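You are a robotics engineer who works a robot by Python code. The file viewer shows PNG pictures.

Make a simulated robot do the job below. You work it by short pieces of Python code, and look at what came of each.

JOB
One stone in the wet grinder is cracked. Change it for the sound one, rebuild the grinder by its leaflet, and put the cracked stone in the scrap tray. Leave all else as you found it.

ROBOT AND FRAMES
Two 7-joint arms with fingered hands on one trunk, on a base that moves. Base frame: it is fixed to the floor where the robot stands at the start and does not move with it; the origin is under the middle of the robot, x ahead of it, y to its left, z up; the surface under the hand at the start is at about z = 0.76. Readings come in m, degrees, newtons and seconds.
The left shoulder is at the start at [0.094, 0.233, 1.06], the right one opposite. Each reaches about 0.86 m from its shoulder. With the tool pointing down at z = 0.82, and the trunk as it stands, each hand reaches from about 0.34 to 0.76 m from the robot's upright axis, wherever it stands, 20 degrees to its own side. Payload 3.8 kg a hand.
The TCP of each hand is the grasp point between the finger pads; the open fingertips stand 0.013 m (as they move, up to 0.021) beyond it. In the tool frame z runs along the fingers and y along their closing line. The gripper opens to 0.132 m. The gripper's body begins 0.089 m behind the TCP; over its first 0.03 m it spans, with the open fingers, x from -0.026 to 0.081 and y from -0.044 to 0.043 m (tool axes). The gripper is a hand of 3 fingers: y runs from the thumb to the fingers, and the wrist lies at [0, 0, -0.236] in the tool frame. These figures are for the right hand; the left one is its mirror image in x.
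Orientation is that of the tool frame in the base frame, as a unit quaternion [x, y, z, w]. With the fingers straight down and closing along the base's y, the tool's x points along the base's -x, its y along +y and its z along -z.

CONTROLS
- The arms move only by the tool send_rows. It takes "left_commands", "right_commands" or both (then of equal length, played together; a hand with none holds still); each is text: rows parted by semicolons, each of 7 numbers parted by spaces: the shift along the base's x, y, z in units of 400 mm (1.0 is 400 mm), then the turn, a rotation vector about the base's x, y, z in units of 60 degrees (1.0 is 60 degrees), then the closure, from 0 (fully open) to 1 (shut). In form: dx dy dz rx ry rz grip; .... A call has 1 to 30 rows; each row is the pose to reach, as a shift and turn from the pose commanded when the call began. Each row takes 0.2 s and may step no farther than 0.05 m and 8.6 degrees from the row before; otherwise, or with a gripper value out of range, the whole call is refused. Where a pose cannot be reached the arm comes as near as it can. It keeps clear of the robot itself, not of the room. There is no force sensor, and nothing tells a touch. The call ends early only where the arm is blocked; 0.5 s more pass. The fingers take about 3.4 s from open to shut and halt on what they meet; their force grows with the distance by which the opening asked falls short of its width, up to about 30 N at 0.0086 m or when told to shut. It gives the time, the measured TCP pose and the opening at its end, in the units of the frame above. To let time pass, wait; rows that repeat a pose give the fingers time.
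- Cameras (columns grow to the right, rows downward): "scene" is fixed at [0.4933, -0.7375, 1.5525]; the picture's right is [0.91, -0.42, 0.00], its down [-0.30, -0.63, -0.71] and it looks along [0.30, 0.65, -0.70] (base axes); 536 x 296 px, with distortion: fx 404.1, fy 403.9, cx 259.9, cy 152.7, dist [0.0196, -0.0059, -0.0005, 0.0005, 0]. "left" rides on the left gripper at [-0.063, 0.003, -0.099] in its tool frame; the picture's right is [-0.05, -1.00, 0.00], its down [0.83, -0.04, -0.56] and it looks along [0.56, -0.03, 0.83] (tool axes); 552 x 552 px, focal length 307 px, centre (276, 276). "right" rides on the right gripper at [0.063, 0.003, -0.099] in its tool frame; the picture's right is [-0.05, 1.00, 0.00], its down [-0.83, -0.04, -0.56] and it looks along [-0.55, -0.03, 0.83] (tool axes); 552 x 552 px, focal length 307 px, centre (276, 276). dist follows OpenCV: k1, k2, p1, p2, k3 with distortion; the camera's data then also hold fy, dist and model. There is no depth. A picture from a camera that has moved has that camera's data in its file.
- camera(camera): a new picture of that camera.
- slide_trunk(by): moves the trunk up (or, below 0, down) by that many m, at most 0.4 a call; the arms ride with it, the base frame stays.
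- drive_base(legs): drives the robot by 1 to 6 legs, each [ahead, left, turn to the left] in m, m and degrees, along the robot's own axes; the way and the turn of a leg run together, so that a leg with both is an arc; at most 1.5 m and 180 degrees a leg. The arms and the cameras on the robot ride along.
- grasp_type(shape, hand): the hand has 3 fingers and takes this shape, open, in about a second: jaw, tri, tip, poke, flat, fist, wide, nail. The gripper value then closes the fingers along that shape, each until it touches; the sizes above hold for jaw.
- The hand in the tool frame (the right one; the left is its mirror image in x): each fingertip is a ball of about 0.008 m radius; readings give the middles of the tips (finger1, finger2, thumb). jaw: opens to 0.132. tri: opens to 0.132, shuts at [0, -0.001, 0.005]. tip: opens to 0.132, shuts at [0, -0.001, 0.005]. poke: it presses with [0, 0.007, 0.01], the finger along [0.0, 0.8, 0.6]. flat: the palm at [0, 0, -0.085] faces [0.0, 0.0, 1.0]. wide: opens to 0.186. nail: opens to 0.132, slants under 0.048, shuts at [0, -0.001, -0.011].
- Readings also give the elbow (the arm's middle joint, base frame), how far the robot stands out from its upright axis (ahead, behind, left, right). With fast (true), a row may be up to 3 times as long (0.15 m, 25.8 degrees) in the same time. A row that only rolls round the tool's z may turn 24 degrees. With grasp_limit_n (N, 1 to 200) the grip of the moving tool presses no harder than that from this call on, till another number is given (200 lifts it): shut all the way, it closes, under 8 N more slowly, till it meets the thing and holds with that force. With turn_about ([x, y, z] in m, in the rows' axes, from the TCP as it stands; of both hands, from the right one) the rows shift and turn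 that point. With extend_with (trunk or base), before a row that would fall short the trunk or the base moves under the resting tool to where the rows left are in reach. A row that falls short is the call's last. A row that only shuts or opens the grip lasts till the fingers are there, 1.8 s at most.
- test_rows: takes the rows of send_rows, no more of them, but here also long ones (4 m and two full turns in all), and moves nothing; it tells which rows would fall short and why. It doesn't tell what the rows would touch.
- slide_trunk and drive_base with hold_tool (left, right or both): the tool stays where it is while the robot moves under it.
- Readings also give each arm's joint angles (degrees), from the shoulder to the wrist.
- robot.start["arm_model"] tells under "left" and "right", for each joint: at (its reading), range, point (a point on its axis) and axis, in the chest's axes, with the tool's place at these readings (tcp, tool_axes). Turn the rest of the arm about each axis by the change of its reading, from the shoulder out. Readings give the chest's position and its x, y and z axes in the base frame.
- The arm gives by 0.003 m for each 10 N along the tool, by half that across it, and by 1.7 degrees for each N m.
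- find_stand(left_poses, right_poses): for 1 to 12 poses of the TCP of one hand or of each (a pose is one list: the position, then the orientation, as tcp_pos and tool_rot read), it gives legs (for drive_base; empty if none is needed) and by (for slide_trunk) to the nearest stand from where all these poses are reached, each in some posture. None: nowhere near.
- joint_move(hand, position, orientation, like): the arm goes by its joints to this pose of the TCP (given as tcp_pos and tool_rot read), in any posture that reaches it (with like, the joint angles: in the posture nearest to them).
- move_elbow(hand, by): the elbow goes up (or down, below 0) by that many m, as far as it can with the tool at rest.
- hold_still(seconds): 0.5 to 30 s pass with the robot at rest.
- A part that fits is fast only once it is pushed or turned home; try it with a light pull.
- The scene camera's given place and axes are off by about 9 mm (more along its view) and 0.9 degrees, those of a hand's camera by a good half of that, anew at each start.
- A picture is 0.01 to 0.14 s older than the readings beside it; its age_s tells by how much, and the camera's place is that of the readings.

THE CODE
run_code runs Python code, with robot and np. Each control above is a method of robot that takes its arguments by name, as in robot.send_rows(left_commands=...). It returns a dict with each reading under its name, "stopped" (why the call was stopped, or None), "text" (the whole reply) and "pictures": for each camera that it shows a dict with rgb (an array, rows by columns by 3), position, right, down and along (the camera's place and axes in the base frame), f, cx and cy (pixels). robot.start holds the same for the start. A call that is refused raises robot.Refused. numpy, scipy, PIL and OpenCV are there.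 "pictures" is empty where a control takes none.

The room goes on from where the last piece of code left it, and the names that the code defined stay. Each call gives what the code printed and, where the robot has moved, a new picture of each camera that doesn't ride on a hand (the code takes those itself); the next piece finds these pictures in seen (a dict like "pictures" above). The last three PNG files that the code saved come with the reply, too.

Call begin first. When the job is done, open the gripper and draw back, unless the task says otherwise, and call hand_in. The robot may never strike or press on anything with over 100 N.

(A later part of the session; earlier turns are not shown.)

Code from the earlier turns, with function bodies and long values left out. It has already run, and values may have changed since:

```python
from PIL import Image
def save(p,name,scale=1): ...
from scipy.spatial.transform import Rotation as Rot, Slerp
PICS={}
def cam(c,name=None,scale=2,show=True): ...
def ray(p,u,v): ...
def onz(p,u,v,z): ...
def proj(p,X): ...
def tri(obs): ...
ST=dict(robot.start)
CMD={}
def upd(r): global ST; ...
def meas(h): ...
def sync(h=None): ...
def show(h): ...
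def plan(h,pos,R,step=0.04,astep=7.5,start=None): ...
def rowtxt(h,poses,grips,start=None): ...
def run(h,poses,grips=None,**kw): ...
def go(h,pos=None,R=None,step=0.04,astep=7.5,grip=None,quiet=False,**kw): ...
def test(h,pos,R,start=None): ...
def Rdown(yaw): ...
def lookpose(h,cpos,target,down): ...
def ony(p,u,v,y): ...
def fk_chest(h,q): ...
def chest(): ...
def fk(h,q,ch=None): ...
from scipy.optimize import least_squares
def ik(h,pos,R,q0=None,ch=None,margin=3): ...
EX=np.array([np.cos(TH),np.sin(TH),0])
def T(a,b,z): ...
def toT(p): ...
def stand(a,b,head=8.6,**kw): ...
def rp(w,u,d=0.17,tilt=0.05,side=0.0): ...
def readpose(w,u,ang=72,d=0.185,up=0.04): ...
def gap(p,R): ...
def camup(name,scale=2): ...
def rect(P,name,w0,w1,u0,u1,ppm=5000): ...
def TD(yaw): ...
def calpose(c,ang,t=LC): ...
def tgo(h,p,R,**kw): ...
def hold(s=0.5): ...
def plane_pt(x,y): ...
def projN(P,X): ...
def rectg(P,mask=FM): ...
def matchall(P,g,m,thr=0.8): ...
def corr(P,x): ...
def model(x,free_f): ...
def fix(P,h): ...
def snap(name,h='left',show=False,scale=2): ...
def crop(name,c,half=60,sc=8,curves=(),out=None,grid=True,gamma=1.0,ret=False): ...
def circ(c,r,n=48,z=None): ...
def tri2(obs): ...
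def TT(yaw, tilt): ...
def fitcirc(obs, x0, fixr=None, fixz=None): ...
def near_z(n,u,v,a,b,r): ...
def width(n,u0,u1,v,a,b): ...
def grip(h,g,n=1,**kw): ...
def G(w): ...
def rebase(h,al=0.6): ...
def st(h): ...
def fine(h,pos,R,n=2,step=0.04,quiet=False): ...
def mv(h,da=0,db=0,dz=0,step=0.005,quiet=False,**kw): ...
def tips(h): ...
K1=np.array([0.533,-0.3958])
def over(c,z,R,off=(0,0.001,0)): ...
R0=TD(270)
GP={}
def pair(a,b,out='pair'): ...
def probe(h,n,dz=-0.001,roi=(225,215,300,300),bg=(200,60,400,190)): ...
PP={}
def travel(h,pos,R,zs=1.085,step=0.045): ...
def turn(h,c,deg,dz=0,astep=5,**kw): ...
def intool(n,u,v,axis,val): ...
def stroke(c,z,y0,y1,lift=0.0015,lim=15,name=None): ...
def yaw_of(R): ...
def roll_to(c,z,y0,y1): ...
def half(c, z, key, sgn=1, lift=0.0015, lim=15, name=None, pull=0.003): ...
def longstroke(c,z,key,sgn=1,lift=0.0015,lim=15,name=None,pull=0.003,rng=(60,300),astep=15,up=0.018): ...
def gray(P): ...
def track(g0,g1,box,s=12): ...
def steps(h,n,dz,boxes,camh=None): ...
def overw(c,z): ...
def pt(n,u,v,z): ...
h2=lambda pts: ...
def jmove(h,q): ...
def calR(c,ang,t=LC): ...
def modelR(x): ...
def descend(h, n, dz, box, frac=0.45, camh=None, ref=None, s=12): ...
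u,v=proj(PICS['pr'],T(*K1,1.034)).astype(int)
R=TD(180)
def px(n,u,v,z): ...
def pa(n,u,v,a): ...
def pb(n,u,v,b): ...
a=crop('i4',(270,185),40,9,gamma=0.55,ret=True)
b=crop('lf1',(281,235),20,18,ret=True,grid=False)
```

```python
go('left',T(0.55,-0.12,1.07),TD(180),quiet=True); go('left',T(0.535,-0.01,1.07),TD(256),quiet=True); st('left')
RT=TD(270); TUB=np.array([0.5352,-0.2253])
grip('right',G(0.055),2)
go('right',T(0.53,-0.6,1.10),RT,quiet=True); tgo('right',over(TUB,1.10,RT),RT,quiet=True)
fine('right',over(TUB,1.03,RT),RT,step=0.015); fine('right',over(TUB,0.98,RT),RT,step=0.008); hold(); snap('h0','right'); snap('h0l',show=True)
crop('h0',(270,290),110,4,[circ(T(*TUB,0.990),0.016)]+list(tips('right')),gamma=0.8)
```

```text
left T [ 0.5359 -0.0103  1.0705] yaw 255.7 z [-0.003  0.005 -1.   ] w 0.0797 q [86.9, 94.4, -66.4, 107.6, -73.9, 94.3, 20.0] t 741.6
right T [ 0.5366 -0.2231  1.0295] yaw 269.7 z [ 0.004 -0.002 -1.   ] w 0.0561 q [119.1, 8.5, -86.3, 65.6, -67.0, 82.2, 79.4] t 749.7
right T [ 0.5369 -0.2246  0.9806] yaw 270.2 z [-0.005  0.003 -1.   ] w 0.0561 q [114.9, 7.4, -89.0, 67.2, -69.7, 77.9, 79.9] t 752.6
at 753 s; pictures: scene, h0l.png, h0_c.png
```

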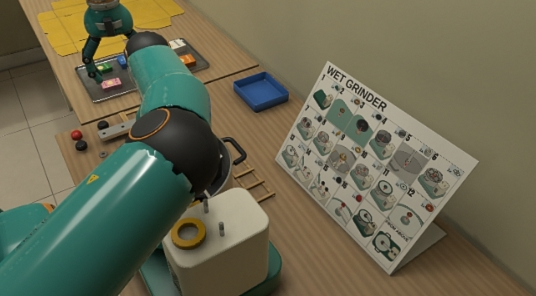

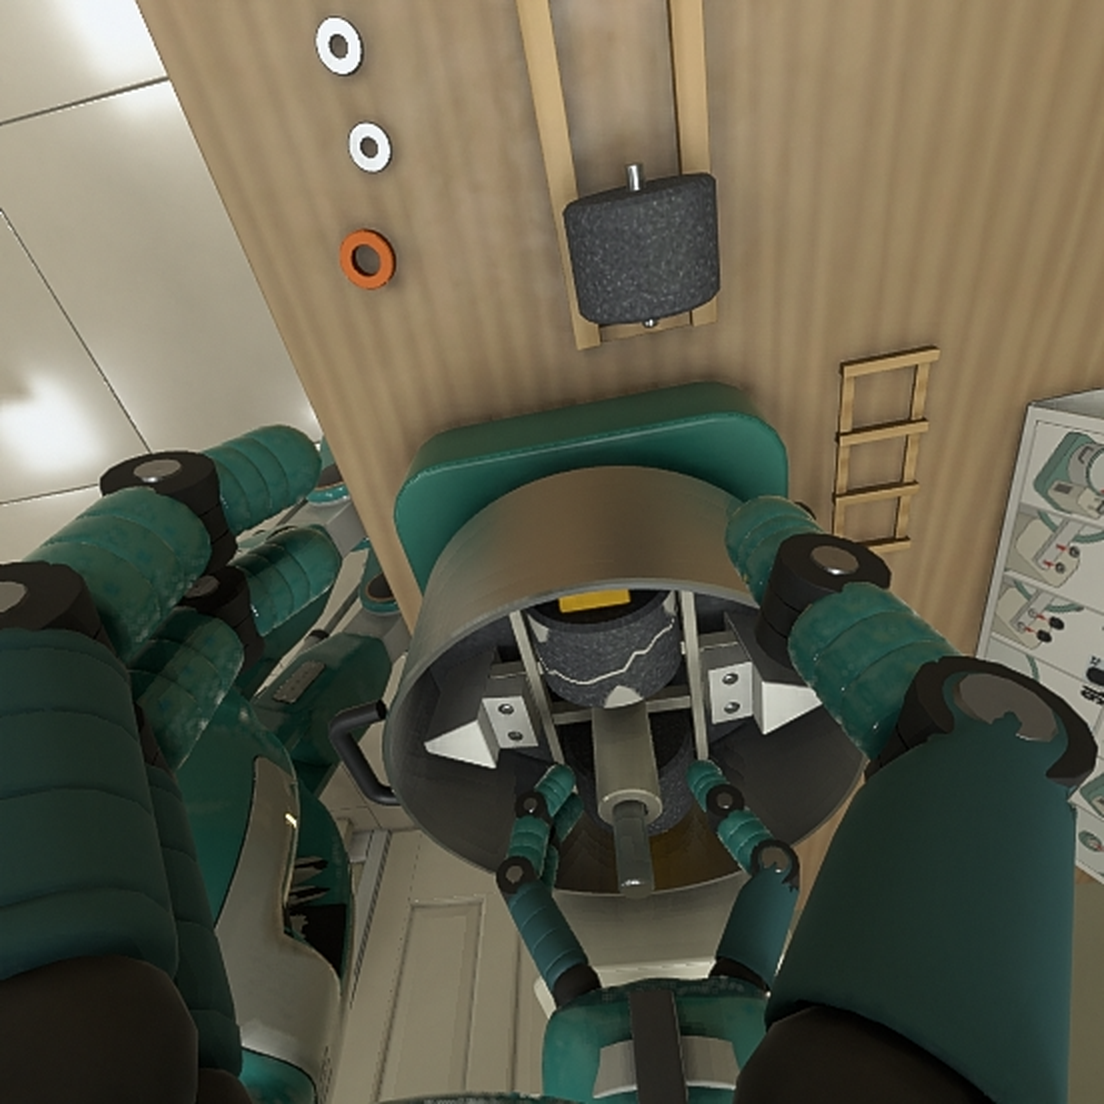

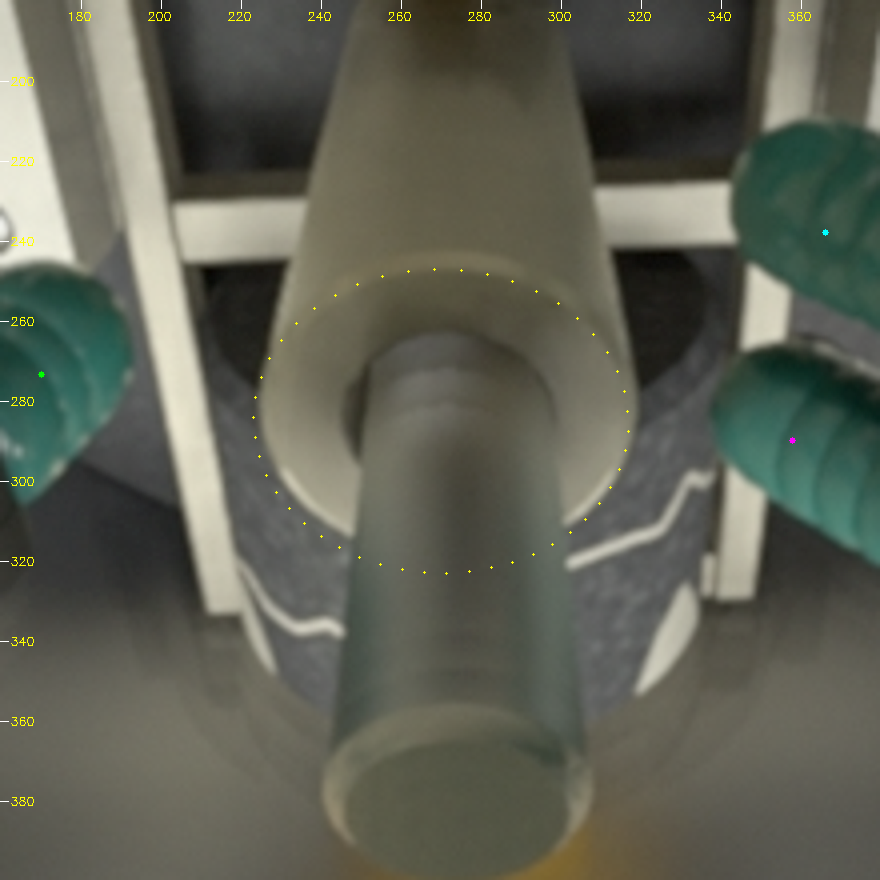

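```python
mv('right',da=-0.001,db=-0.0005)
grip('right',G(0.038),1)
print(grip('right',1.0,3,grasp_limit_n=30)); st('right'); snap('h1','right'); snap('h1l'); GP['hold']=(CMD['right'],meas('right'))
g0=gray(PICS['h1']); gl=gray(PICS['h1l'])
for i in range(4):
    mv('right',dz=0.003,step=0.001,quiet=True); g=gray(snap('h2','right')); gl2=gray(snap('h2l'))
    print('cmd %.4f meas %.4f w %.4f'%(CMD['right'][0][2],ST['right_tcp_pos'][2],ST['right_gripper_width']),'frame in hand',track(g0,g,(175,205,225,255)),'from left',track(gl,gl2,(275,300,335,355)))
hold(3); g=gray(snap('h2','right')); print(track(g0,g,(175,205,225,255)),track(gl,gray(snap('h2l')),(275,300,335,355)))
pair(crop('h1',(270,290),110,3,ret=True),crop('h2',(270,290),110,3,ret=True))
```

```text
right T [ 0.5348 -0.2254  0.9808] yaw 270.2 z [-0.005  0.003 -1.   ] w 0.0561 q [115.0, 7.5, -89.0, 67.6, -69.7, 77.8, 80.2] t 753.6
(0.0237, array([[ 0.0111,  0.0198,  0.0053],
       [-0.0117,  0.0191,  0.0051],
       [ 0.0004, -0.0193,  0.0034]]))
right T [ 0.5357 -0.2268  0.9802] yaw 270.3 z [-0.004  0.005 -1.   ] w 0.0237 q [114.9, 7.5, -89.1, 67.6, -69.7, 77.8, 80.2] t 756.6
cmd 0.9830 meas 0.9826 w 0.0236 frame in hand [0.13 0.23 1.  ] from left [-1.31  0.13  0.9 ]
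cmd 0.9860 meas 0.9831 w 0.0236 frame in hand [0.08 0.22 1.  ] from left [-2.78  0.79  0.85]
cmd 0.9890 meas 0.9828 w 0.0236 frame in hand [ 0.97 -0.06  0.99] from left [-2.97  0.85  0.88]
cmd 0.9920 meas 0.9873 w 0.0236 frame in hand [ 0.79 -0.31  0.99] from left [-1.7   2.37  0.88]
[ 0.95 -0.24  0.99] [-1.05  2.32  0.85]
at 764 s; pictures: scene, pair.png
```

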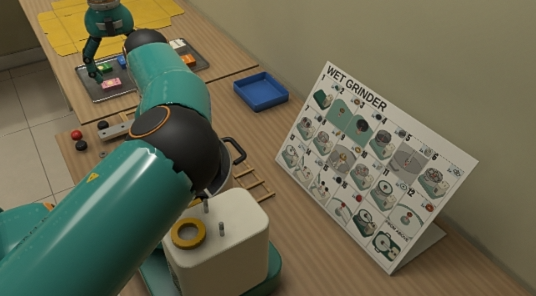

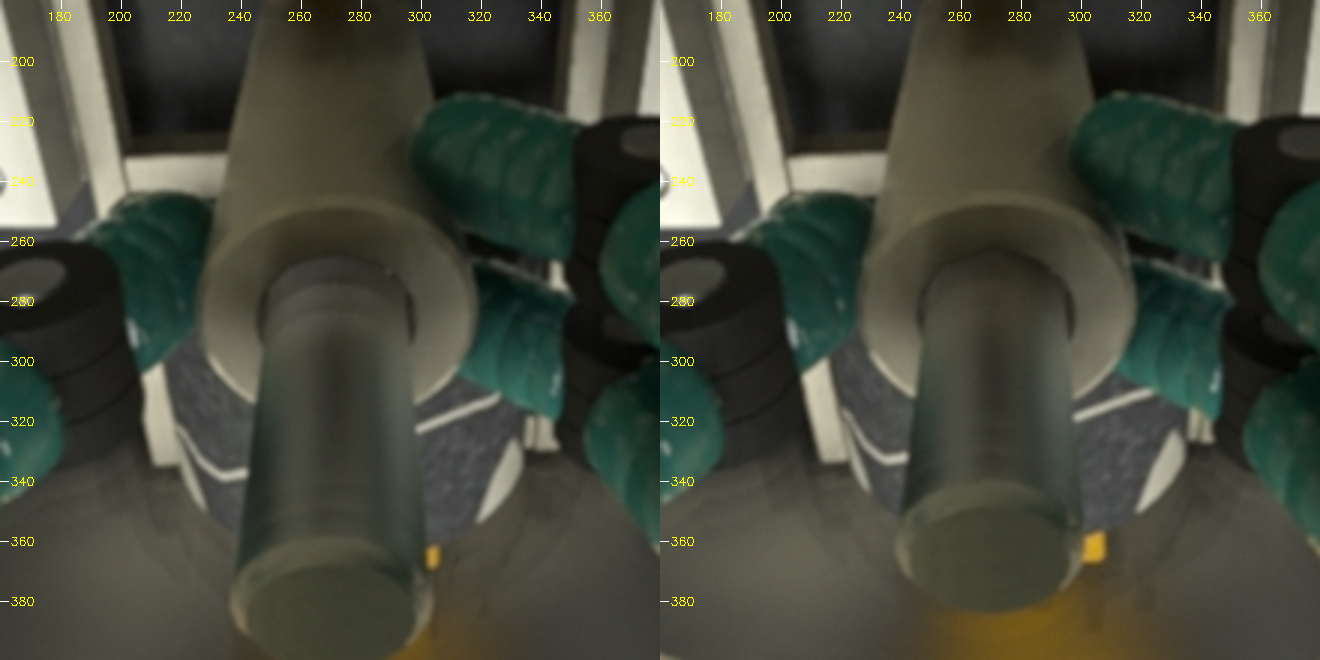

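```python
mv('right',dz=0.025,step=0.003); print(track(g0,gray(snap('h2','right')),(175,205,225,255)))
mv('right',dz=0.025,step=0.003); print(track(g0,gray(snap('h2','right')),(175,205,225,255)))
def Rclip(yaw=256,tilt=10):   # leaned outward about the table's a axis
    return Rot.from_rotvec(-EX*np.radians(tilt))*TD(yaw)
RC=Rclip(); print(toT(RC.as_matrix()[:,2]))
grip('left',G(0.05),2)
print(test('left',T(0.538,-0.115,0.995),RC))
tgo('left',T(0.538,-0.07,1.04),RC,step=0.02); hold(); snap('k0',show=True); st('right')
```

```text
right T [ 0.5343 -0.2279  1.0177] yaw 270.3 z [-0.004  0.002 -1.   ] w 0.0235 q [117.9, 8.9, -86.7, 67.2, -67.6, 81.1, 79.5] t 766.5
[ 0.87 -0.    0.97]
right T [ 0.5352 -0.2262  1.0422] yaw 270.3 z [-0.004  0.002 -1.   ] w 0.0235 q [119.8, 9.5, -85.3, 66.0, -66.2, 83.4, 78.8] t 768.9
[ 1.25 -0.31  0.95]
[-0.     -0.1736 -0.9848]
every row is in reach
left fingertips at the last pose, as now bent (base frame): [[0.518, -0.019, 0.987], [0.516, -0.043, 0.991], [0.583, -0.037, 0.993]]
left pos [0.5429 0.0105 1.0378] x [-0.104 -0.981  0.163] y [-0.994  0.099 -0.041] z [ 0.024 -0.166 -0.986] w 0.0511 q [85.7, 92.2, -70.0, 110.9, -68.5, 82.9, 23.2] elb [0.2596, 0.1713, 1.2737]
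right T [ 0.5353 -0.226   1.0422] yaw 270.3 z [-0.004  0.002 -1.   ] w 0.0235 q [119.9, 9.5, -85.3, 66.0, -66.2, 83.4, 78.8] t 772.8
at 773 s; pictures: scene, k0.png
```

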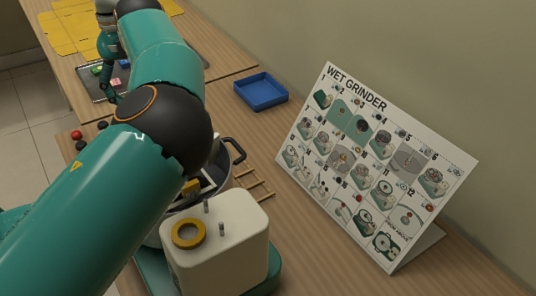

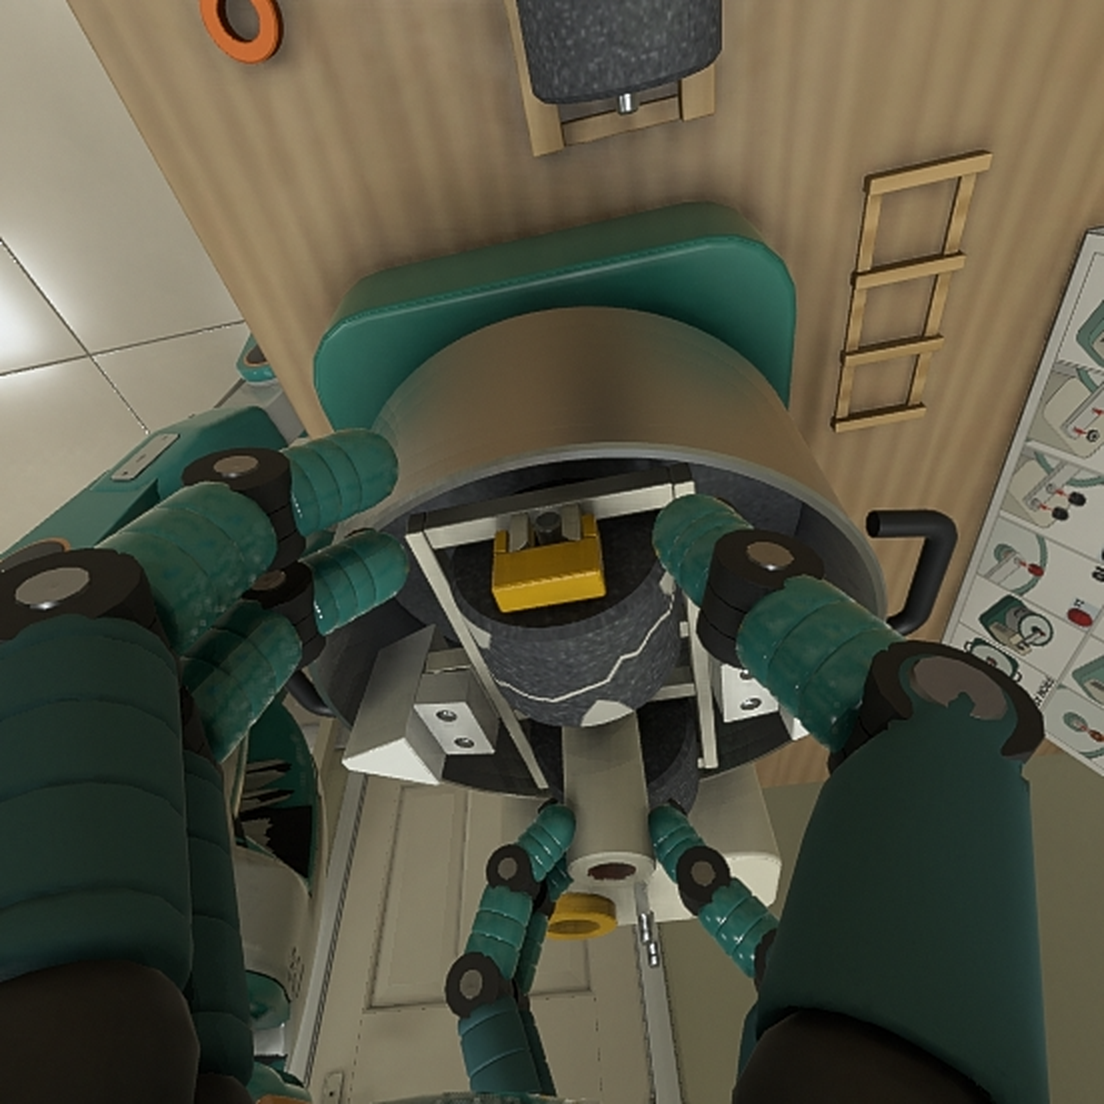

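```python
ZC=0.9425+0.062
def clipbox(c,yaw=0,zt=None):
    # outline of the clip: c = table (a,b,ztop)
    ca,sa=np.cos(np.radians(yaw)),np.sin(np.radians(yaw)); out=[]
    def P_(x,y,z): return T(c[0]+ca*x-sa*y,c[1]+sa*x+ca*y,c[2]+z)
    def seg(p,q,n=12): out.extend([P_(*(np.array(p)+(np.array(q)-np.array(p))*t)) for t in np.linspace(0,1,n)])
    seg((-.017,.006,0),(.017,.006,0)); seg((-.017,-.006,0),(.017,-.006,0)); seg((-.017,-.006,0),(-.017,.006,0),5); seg((.017,-.006,0),(.017,.006,0),5)
    for s_ in (-1,1): seg((s_*.017,.006,0),(s_*.017,.006,-.026),8); seg((s_*.012,.006,-.014),(s_*.012,.006,-.026),5)
    seg((-.012,.006,-.014),(.012,.006,-.014),8)
    return np.array(out)
fine('left',T(0.537,-0.118,1.03),RC,step=0.015); hold(); snap('k1'); st('right')
cb=clipbox((0.5335,-0.128,ZC))
pair(crop('k0',T(0.535,-0.128,ZC-0.01),45,8,[cb],ret=True,gamma=0.8),crop('k1',T(0.535,-0.128,ZC-0.01),60,6,[cb],ret=True,gamma=0.8))
```

```text
left T [ 0.5368 -0.1168  1.0305] yaw 256.0 z [-0.002 -0.172 -0.985] w 0.0511 q [86.3, 87.0, -69.5, 114.2, -70.5, 81.4, 32.1] t 774.9
right T [ 0.5352 -0.2261  1.0423] yaw 270.3 z [-0.003  0.    -1.   ] w 0.0235 q [119.9, 9.5, -85.3, 66.1, -66.2, 83.4, 78.8] t 775.4
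at 775 s; pictures: scene, pair.png
```

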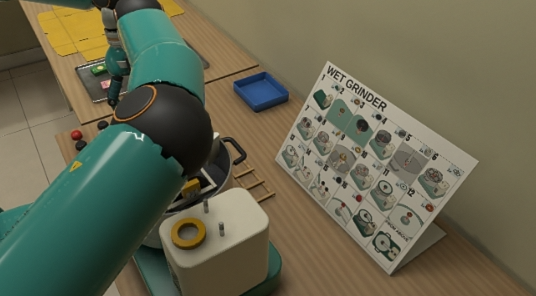

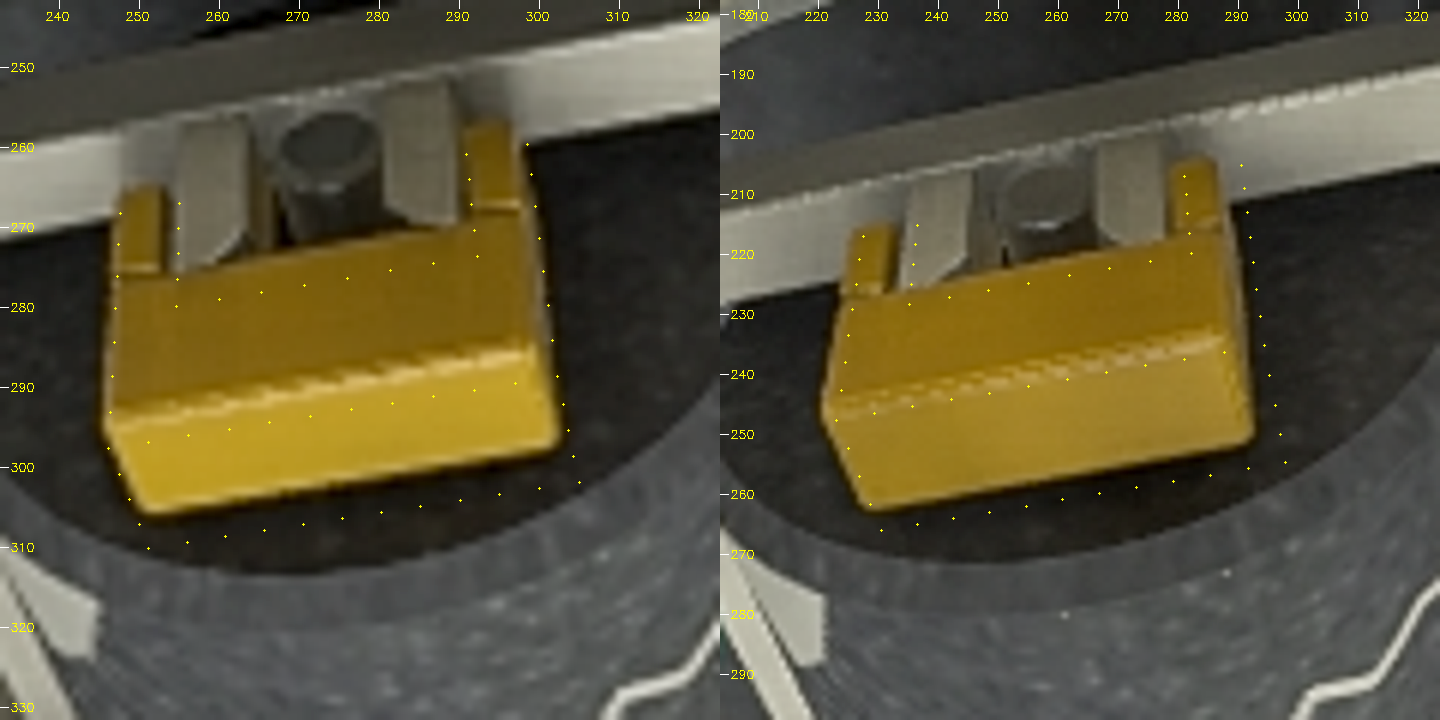

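```python
CP=np.array([(-.0168,.0058,0),(.0168,.0058,0),(.0168,-.0058,0),(-.0168,-.0058,0),(-.0163,.0055,-.026),(.0163,.0055,-.026)])
def fitclip(obs,x0,w=(0.003,0.003,0.003,3)):
    def f(x):
        Rz=Rot.from_euler('z',x[3]+8.6,degrees=True); X=T(*x[:3])+Rz.apply(CP); out=[]
        for n,pts in obs:
            for i,q in enumerate(pts):
                if q is not None: out.extend(proj(PICS[n],X[i])-q)
        return np.r_[out,(x-x0)/w]
    s=least_squares(f,np.array(x0,float),x_scale=[1e-3,1e-3,1e-3,1]); return s.x,np.round(s.fun[:-4],1)
o0=('k0',[(245.7,294.5),(300.3,285.5),(302.7,297),(250,306),(247.7,265.5),(296.5,256.3)])
o1=('k1',[(220.5,246.5),(289,234),(293,250.5),(227.5,263),(225,216),(285.7,203.7)])
x0=[0.533,-0.128,ZC,0]
for o in ([o0],[o1],[o0,o1]): print(fitclip(o,x0))
```

```text
(array([ 0.533 , -0.1268,  1.0024,  0.4831]), array([-0.4, -0.4,  0.1, -0.6,  0.5,  0.7,  0.3,  0.2, -0. , -0.1, -0.4,  0.4]))
(array([ 0.5317, -0.1277,  1.0026,  0.8776]), array([-0.6, -0.6,  0.2, -1.2,  0.3,  1.1,  0. ,  0.6,  0.7, -0. , -0.5,  0.3]))
(array([ 0.532 , -0.1283,  1.0014,  0.687 ]), array([-1.3,  0.4, -1.5,  0.2, -1. ,  1.3, -0.6,  0.9, -0.9,  0.9, -1.8,  1.4,  0.7, -1.5,  1. , -1.8,  1. ,  0.4,  1.1, -0.4,  1.8, -0.5,  0.2,  0.1]))
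at 775 s; pictures: none, as the robot has not moved
```

```python
CL=np.array([0.532,-0.1277,1.0025]); RC=Rclip(256.7,10); POFF=np.array([0.006,0,0.0045])
def pinch(a,b,z,R=None): return T(a,b,z)-(R or RC).apply(POFF)
grip('left',G(0.046),2)
go('left',pinch(CL[0],-0.10,1.03),RC,step=0.01,quiet=True)
fine('left',pinch(CL[0],-0.105,CL[2]-0.007),RC,step=0.01)
fine('left',pinch(CL[0],CL[1]+0.0012,CL[2]-0.007),RC,step=0.004); hold(); snap('k2',show=True)
print([toT(t) for t in tips('left')])
crop('k2',(262,262),75,7,[clipbox(CL,0.7)]+list(tips('left')),gamma=0.8)
```

```text
left T [ 0.5336 -0.0993  0.9993] yaw 256.5 z [ 0.001 -0.175 -0.985] w 0.0458 q [81.7, 89.0, -70.4, 114.9, -72.8, 77.6, 29.6] t 779.6
left T [ 0.5337 -0.1199  0.9989] yaw 256.5 z [ 0.001 -0.175 -0.985] w 0.0458 q [82.5, 86.6, -70.1, 116.3, -73.8, 77.7, 33.6] t 781.3
[array([ 0.5054, -0.1014,  0.99  ]), array([ 0.5011, -0.1256,  0.9947]), array([ 0.5651, -0.1283,  0.9966])]
at 782 s; pictures: scene, k2.png, k2_c.png
```

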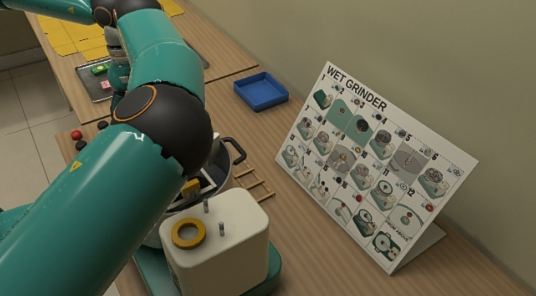

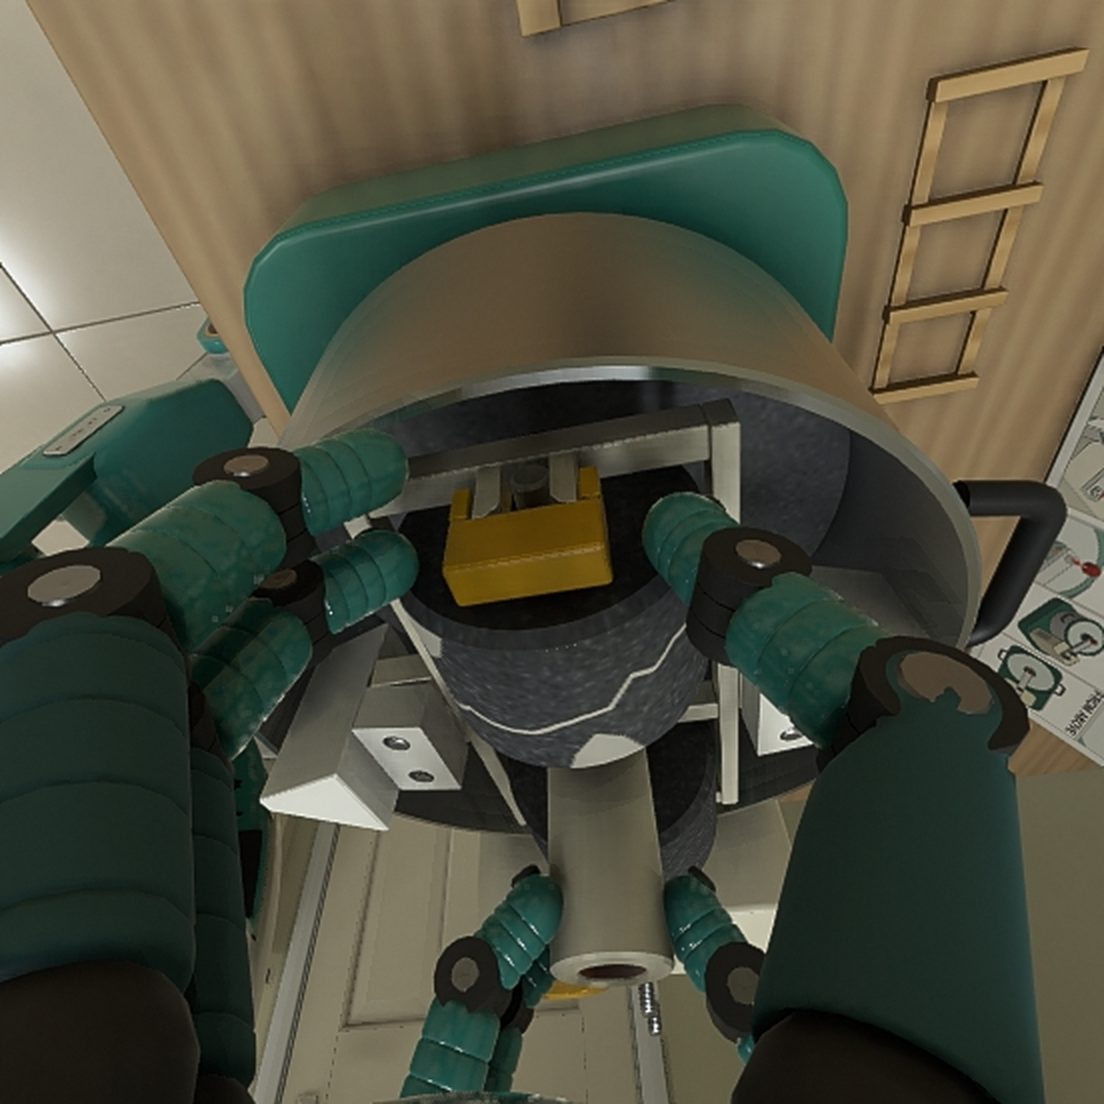

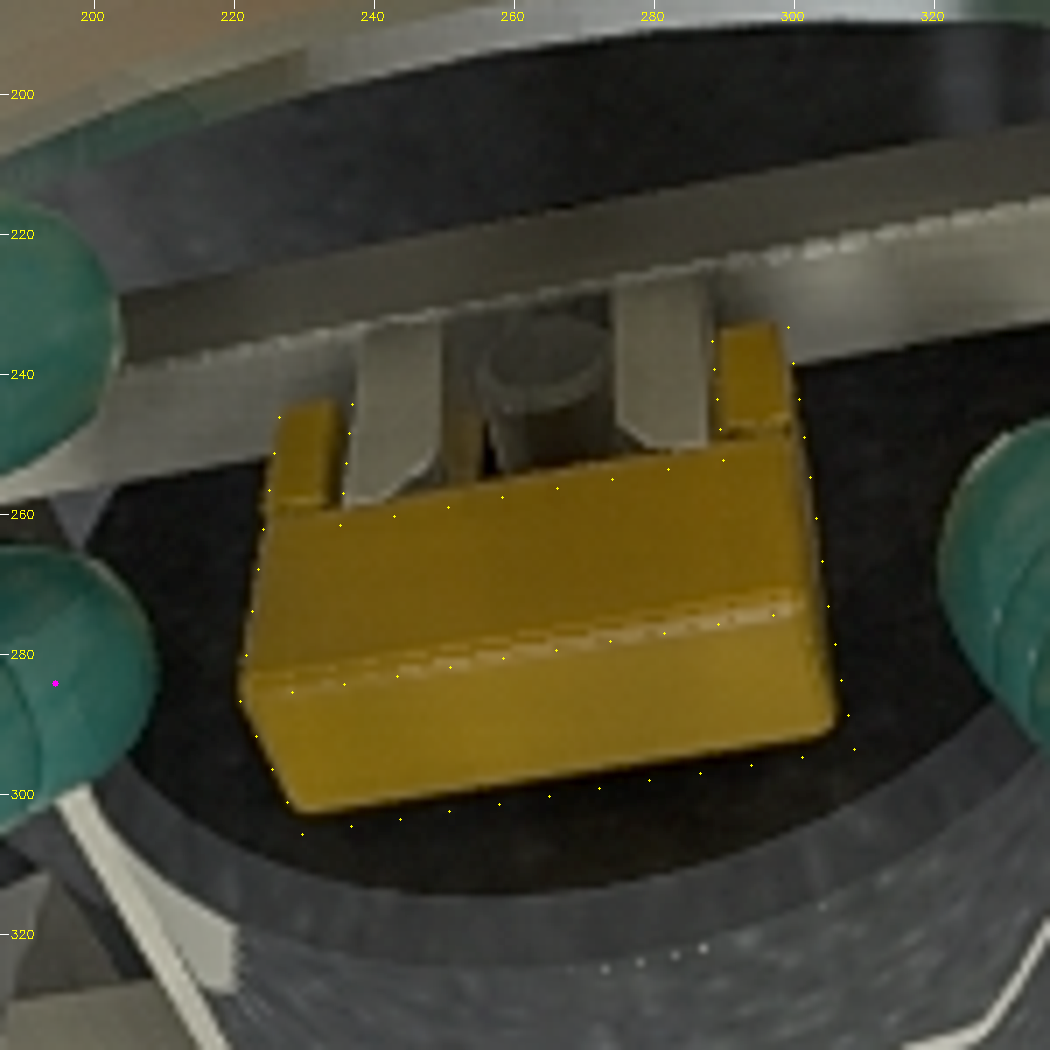

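```python
mv('left',da=-0.001,quiet=True)
print(grip('left',G(0.026),3,grasp_limit_n=12)); st('left'); snap('k3'); GP['clip']=(CMD['left'],meas('left'),CMD['right'],meas('right'))
print([toT(t) for t in tips('left')])
mv('left',dz=0.005,step=0.001); snap('k4'); print(ST['left_fingertips']); st('right')
pair(crop('k3',(262,262),75,5,gamma=0.8,ret=True),crop('k4',(262,262),75,5,gamma=0.8,ret=True))
```

```text
(0.0279, array([[-0.0119,  0.0168,  0.0037],
       [ 0.0123,  0.0229,  0.0059],
       [ 0.0003, -0.0215,  0.0037]]))
left T [ 0.5335 -0.1202  0.9987] yaw 256.5 z [ 0.001 -0.175 -0.985] w 0.0279 q [82.4, 86.5, -70.1, 116.3, -73.8, 77.7, 33.6] t 784.0
[array([ 0.5199, -0.1057,  0.9923]), array([ 0.5084, -0.1279,  0.9941]), array([ 0.5544, -0.126 ,  0.996 ])]
left T [ 0.5316 -0.1193  1.0035] yaw 256.5 z [-0.002 -0.172 -0.985] w 0.0257 q [82.9, 86.6, -69.7, 116.3, -73.4, 78.3, 33.8] t 785.5
[[-0.012, 0.0183, 0.0038], [0.0111, 0.023, 0.0057], [-0.001, -0.0231, 0.0036]]
right T [ 0.5354 -0.2272  1.043 ] yaw 270.4 z [-0.004  0.002 -1.   ] w 0.0235 q [119.9, 9.6, -85.2, 66.2, -66.1, 83.5, 78.8] t 785.5
at 786 s; pictures: scene, pair.png
```

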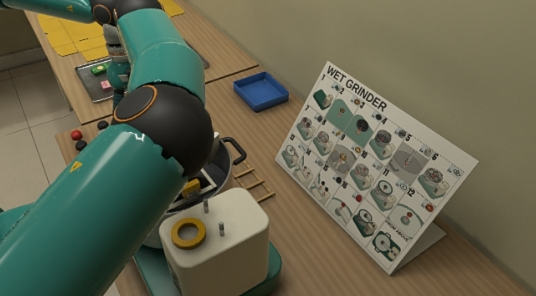

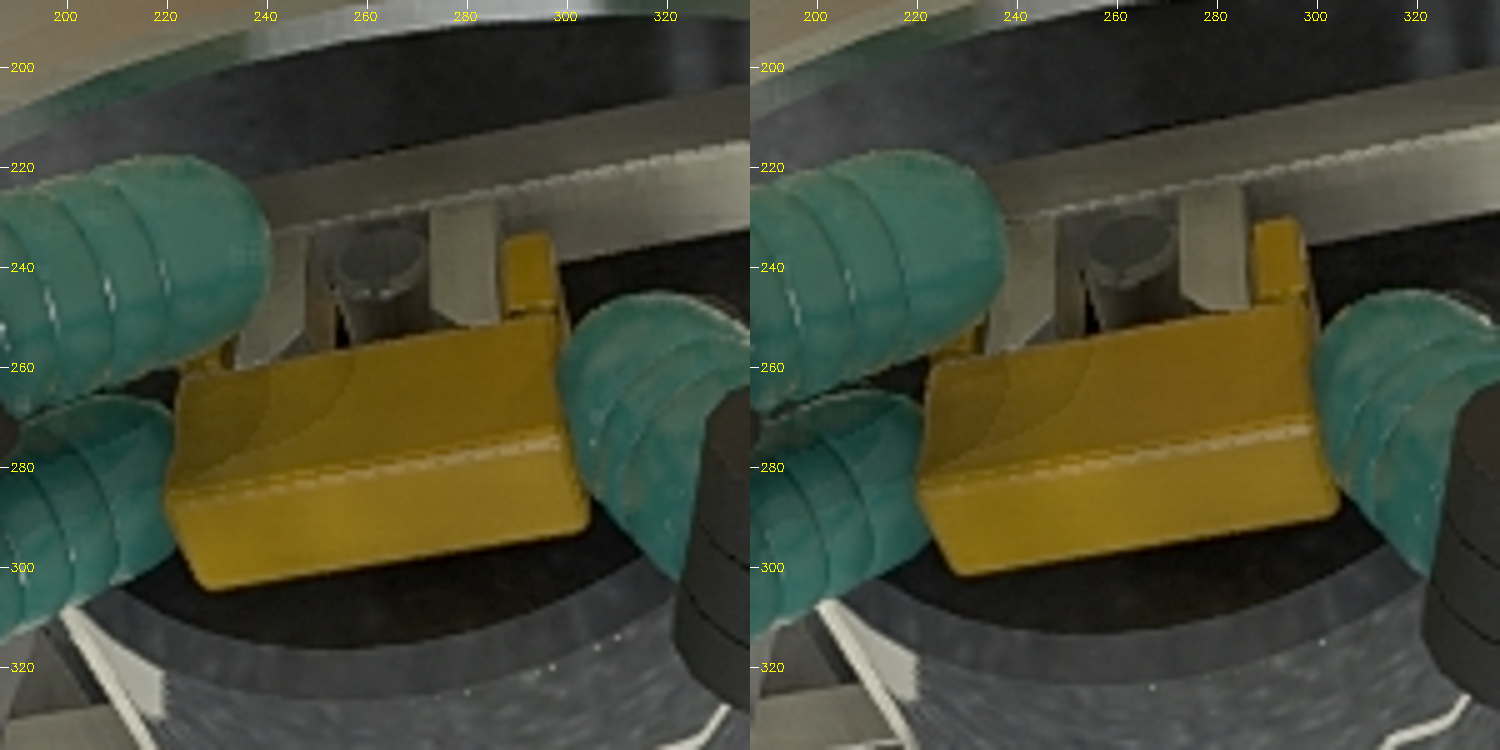

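```python
mv('left',dz=-0.004,step=0.001,quiet=True)
print(grip('left',G(0.019),3,grasp_limit_n=25)); snap('k5'); g0=gray(PICS['k5'])
BC=(255,262,300,298); BF=(255,218,288,248)
for i in range(5):
    mv('left',dz=0.002,step=0.001,quiet=True); g=gray(snap('k6'))
    tc,tf=track(g0,g,BC),track(g0,g,BF)
    print('cmd %.4f meas %.4f w %.4f right z %.4f'%(CMD['left'][0][2],ST['left_tcp_pos'][2],ST['left_gripper_width'],ST['right_tcp_pos'][2]),'clip',tc,'fork',tf)
    if abs(tc[1])>3.5 or abs(tf[1]-tc[1])>3: break
pair(crop('k5',(262,262),75,5,gamma=0.8,ret=True),crop('k6',(262,262),75,5,gamma=0.8,ret=True))
```

```text
(0.0227, array([[-0.0124,  0.0068,  0.0012],
       [ 0.0119,  0.0237,  0.0056],
       [-0.0005, -0.0202,  0.0045]]))
cmd 1.0019 meas 1.0006 w 0.0234 right z 1.0419 clip [ 0.65 -0.22  0.97] fork [  0.62 -11.11   0.45]
at 789 s; pictures: scene, pair.png
```

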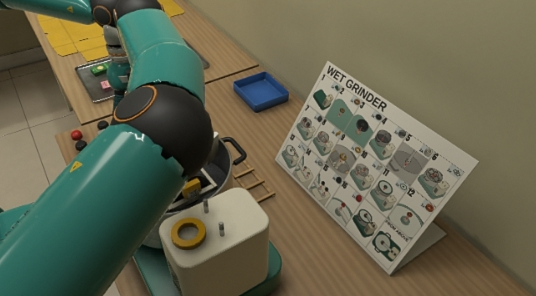

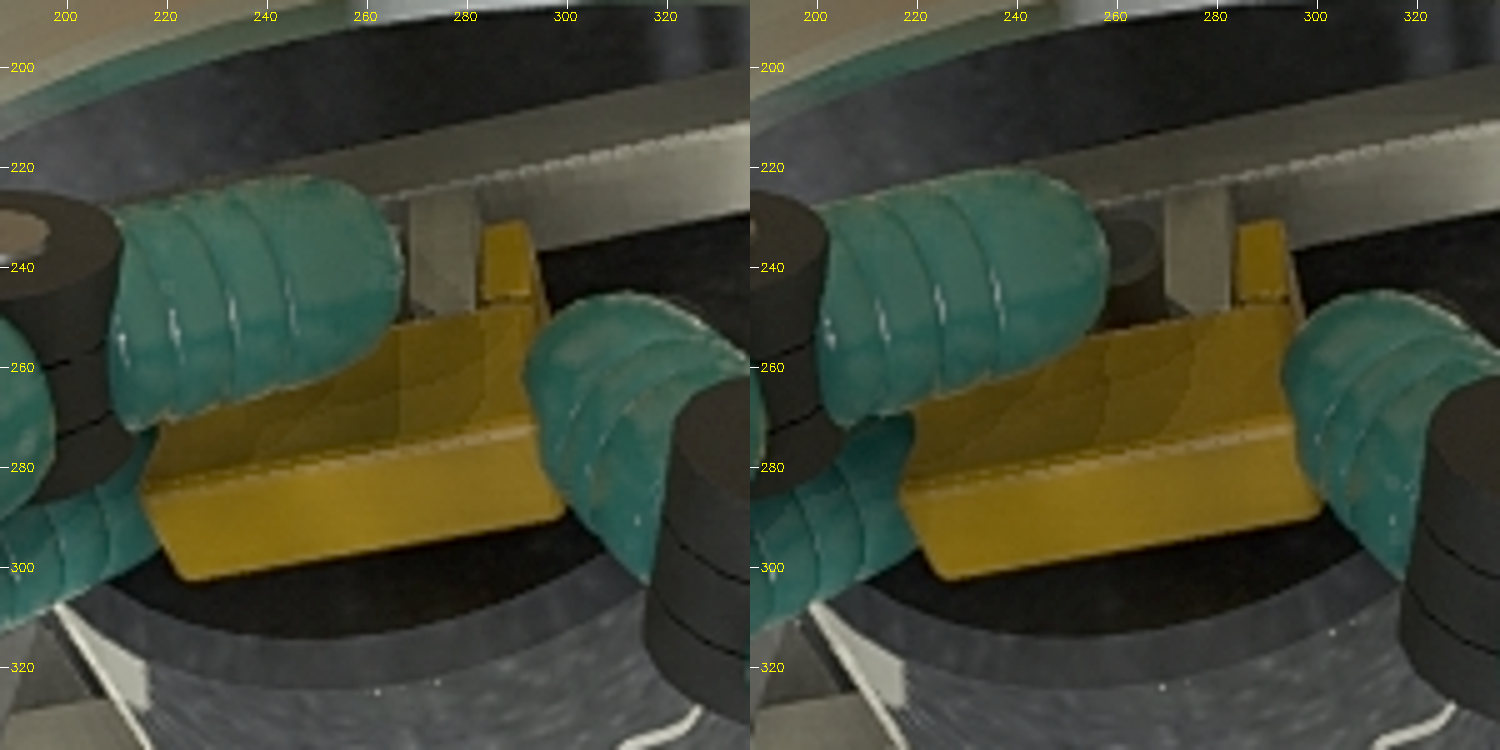

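```python
g0=gray(PICS['k6']); BC=(262,262,300,298); BF=(335,195,375,240)
for i in range(6):
    mv('left',dz=0.002,step=0.001,quiet=True); g=gray(snap('k7'))
    tc,tf=track(g0,g,BC),track(g0,g,BF)
    print('cmd %.4f meas %.4f w %.4f right z %.4f'%(CMD['left'][0][2],ST['left_tcp_pos'][2],ST['left_gripper_width'],ST['right_tcp_pos'][2]),'clip',tc,'frame',tf)
    if abs(tc[1])>3.5 or abs(tf[1]-tc[1])>5: break
pair(crop('k6',(262,262),75,5,gamma=0.8,ret=True),crop('k7',(262,262),75,5,gamma=0.8,ret=True))
```

```text
cmd 1.0039 meas 1.0043 w 0.0225 right z 1.0434 clip [ 1.37 -0.88  0.98] frame [ 0.33 -0.77  0.98]
cmd 1.0059 meas 1.0049 w 0.0220 right z 1.0439 clip [ 1.46 -1.63  0.97] frame [ 0.07 -2.15  0.99]
cmd 1.0079 meas 1.0055 w 0.0218 right z 1.0433 clip [ 0.74 -2.14  0.98] frame [-0.14 -2.19  0.99]
cmd 1.0099 meas 1.0103 w 0.0226 right z 1.0411 clip [ 2.34 -0.75  0.94] frame [ -2.11 -10.24   0.97]
at 793 s; pictures: scene, pair.png
```

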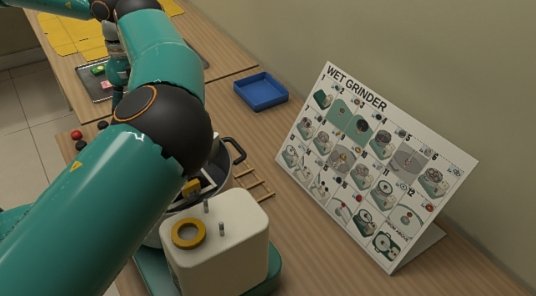

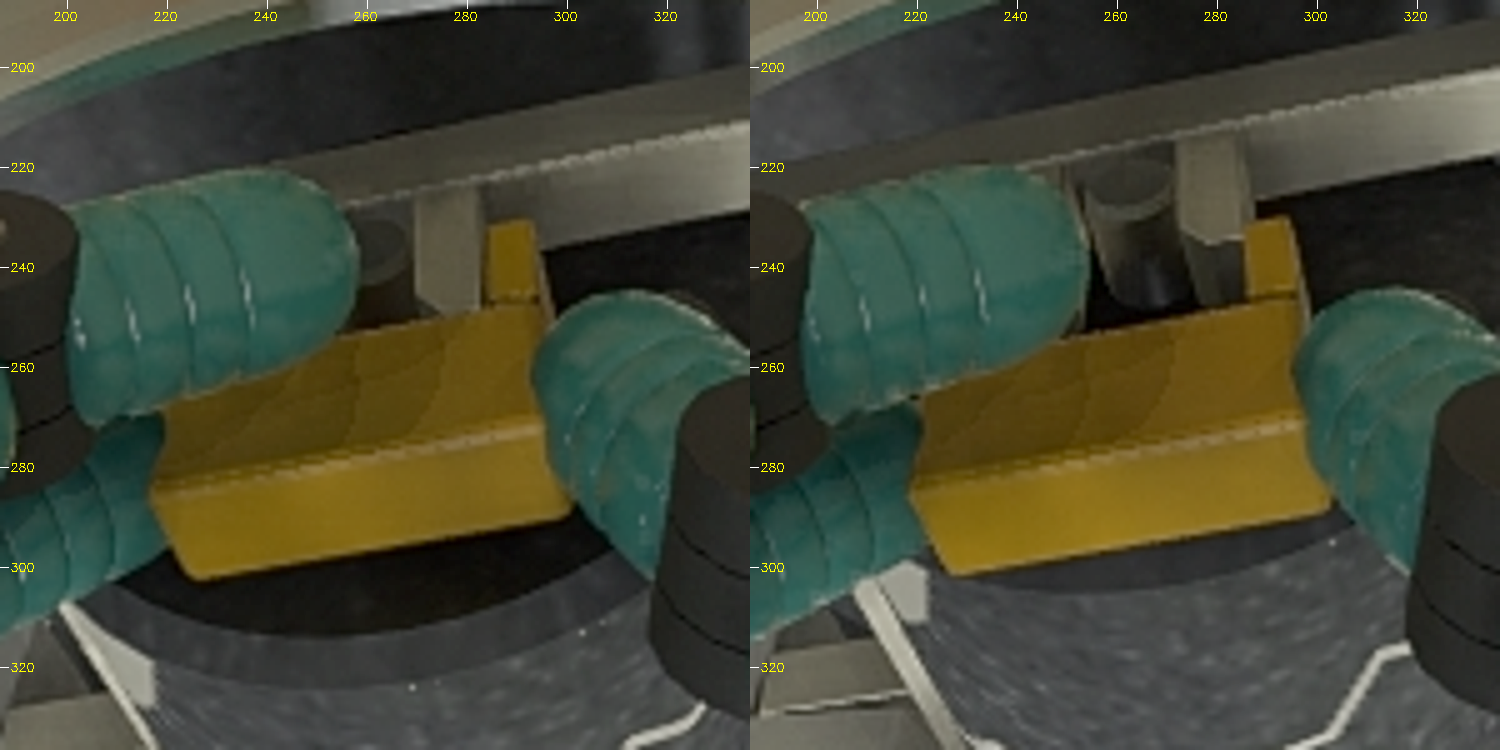

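```python
mv('left',dz=0.006,step=0.002); snap('k8'); mv('left',dz=0.02,step=0.005); snap('k9')
pair(crop('k8',(262,245),75,5,gamma=0.8,ret=True),crop('k9',(262,245),75,5,gamma=0.8,ret=True))
mv('left',db=0.04,dz=0.01,step=0.01)
p=CMD['right'][0]; z=p[2]
mv('right',dz=0.997-z,step=0.003); snap('h3l'); snap('h3','right')
mv('right',dz=0.9805-CMD['right'][0][2],step=0.0015); snap('h4','right'); snap('h4l',show=True)
Image.fromarray(np.hstack([crop(n,(270,290),110,3,ret=True) for n in ('h1','h4')])).save('pair2.png')
```

```text
left T [ 0.5322 -0.1199  1.0166] yaw 256.5 z [ 0.001 -0.175 -0.985] w 0.0227 q [83.8, 87.0, -68.7, 116.1, -72.1, 79.9, 33.8] t 794.4
left T [ 0.5328 -0.119   1.0363] yaw 256.5 z [ 0.001 -0.175 -0.985] w 0.0219 q [85.6, 87.2, -67.4, 115.2, -70.2, 82.4, 33.7] t 795.9
left T [ 0.534  -0.0808  1.0458] yaw 256.5 z [ 0.001 -0.175 -0.985] w 0.0221 q [84.1, 91.9, -66.4, 112.1, -68.2, 84.1, 26.4] t 797.3
right T [ 0.5344 -0.2256  0.9967] yaw 270.3 z [-0.006  0.    -1.   ] w 0.0235 q [116.3, 8.1, -87.9, 67.6, -68.8, 79.3, 80.1] t 800.6
right T [ 0.535  -0.2266  0.9832] yaw 270.3 z [-0.005  0.003 -1.   ] w 0.0236 q [115.2, 7.7, -88.7, 67.8, -69.6, 78.1, 80.3] t 803.1
at 803 s; pictures: scene, pair.png, h4l.png, pair2.png
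```

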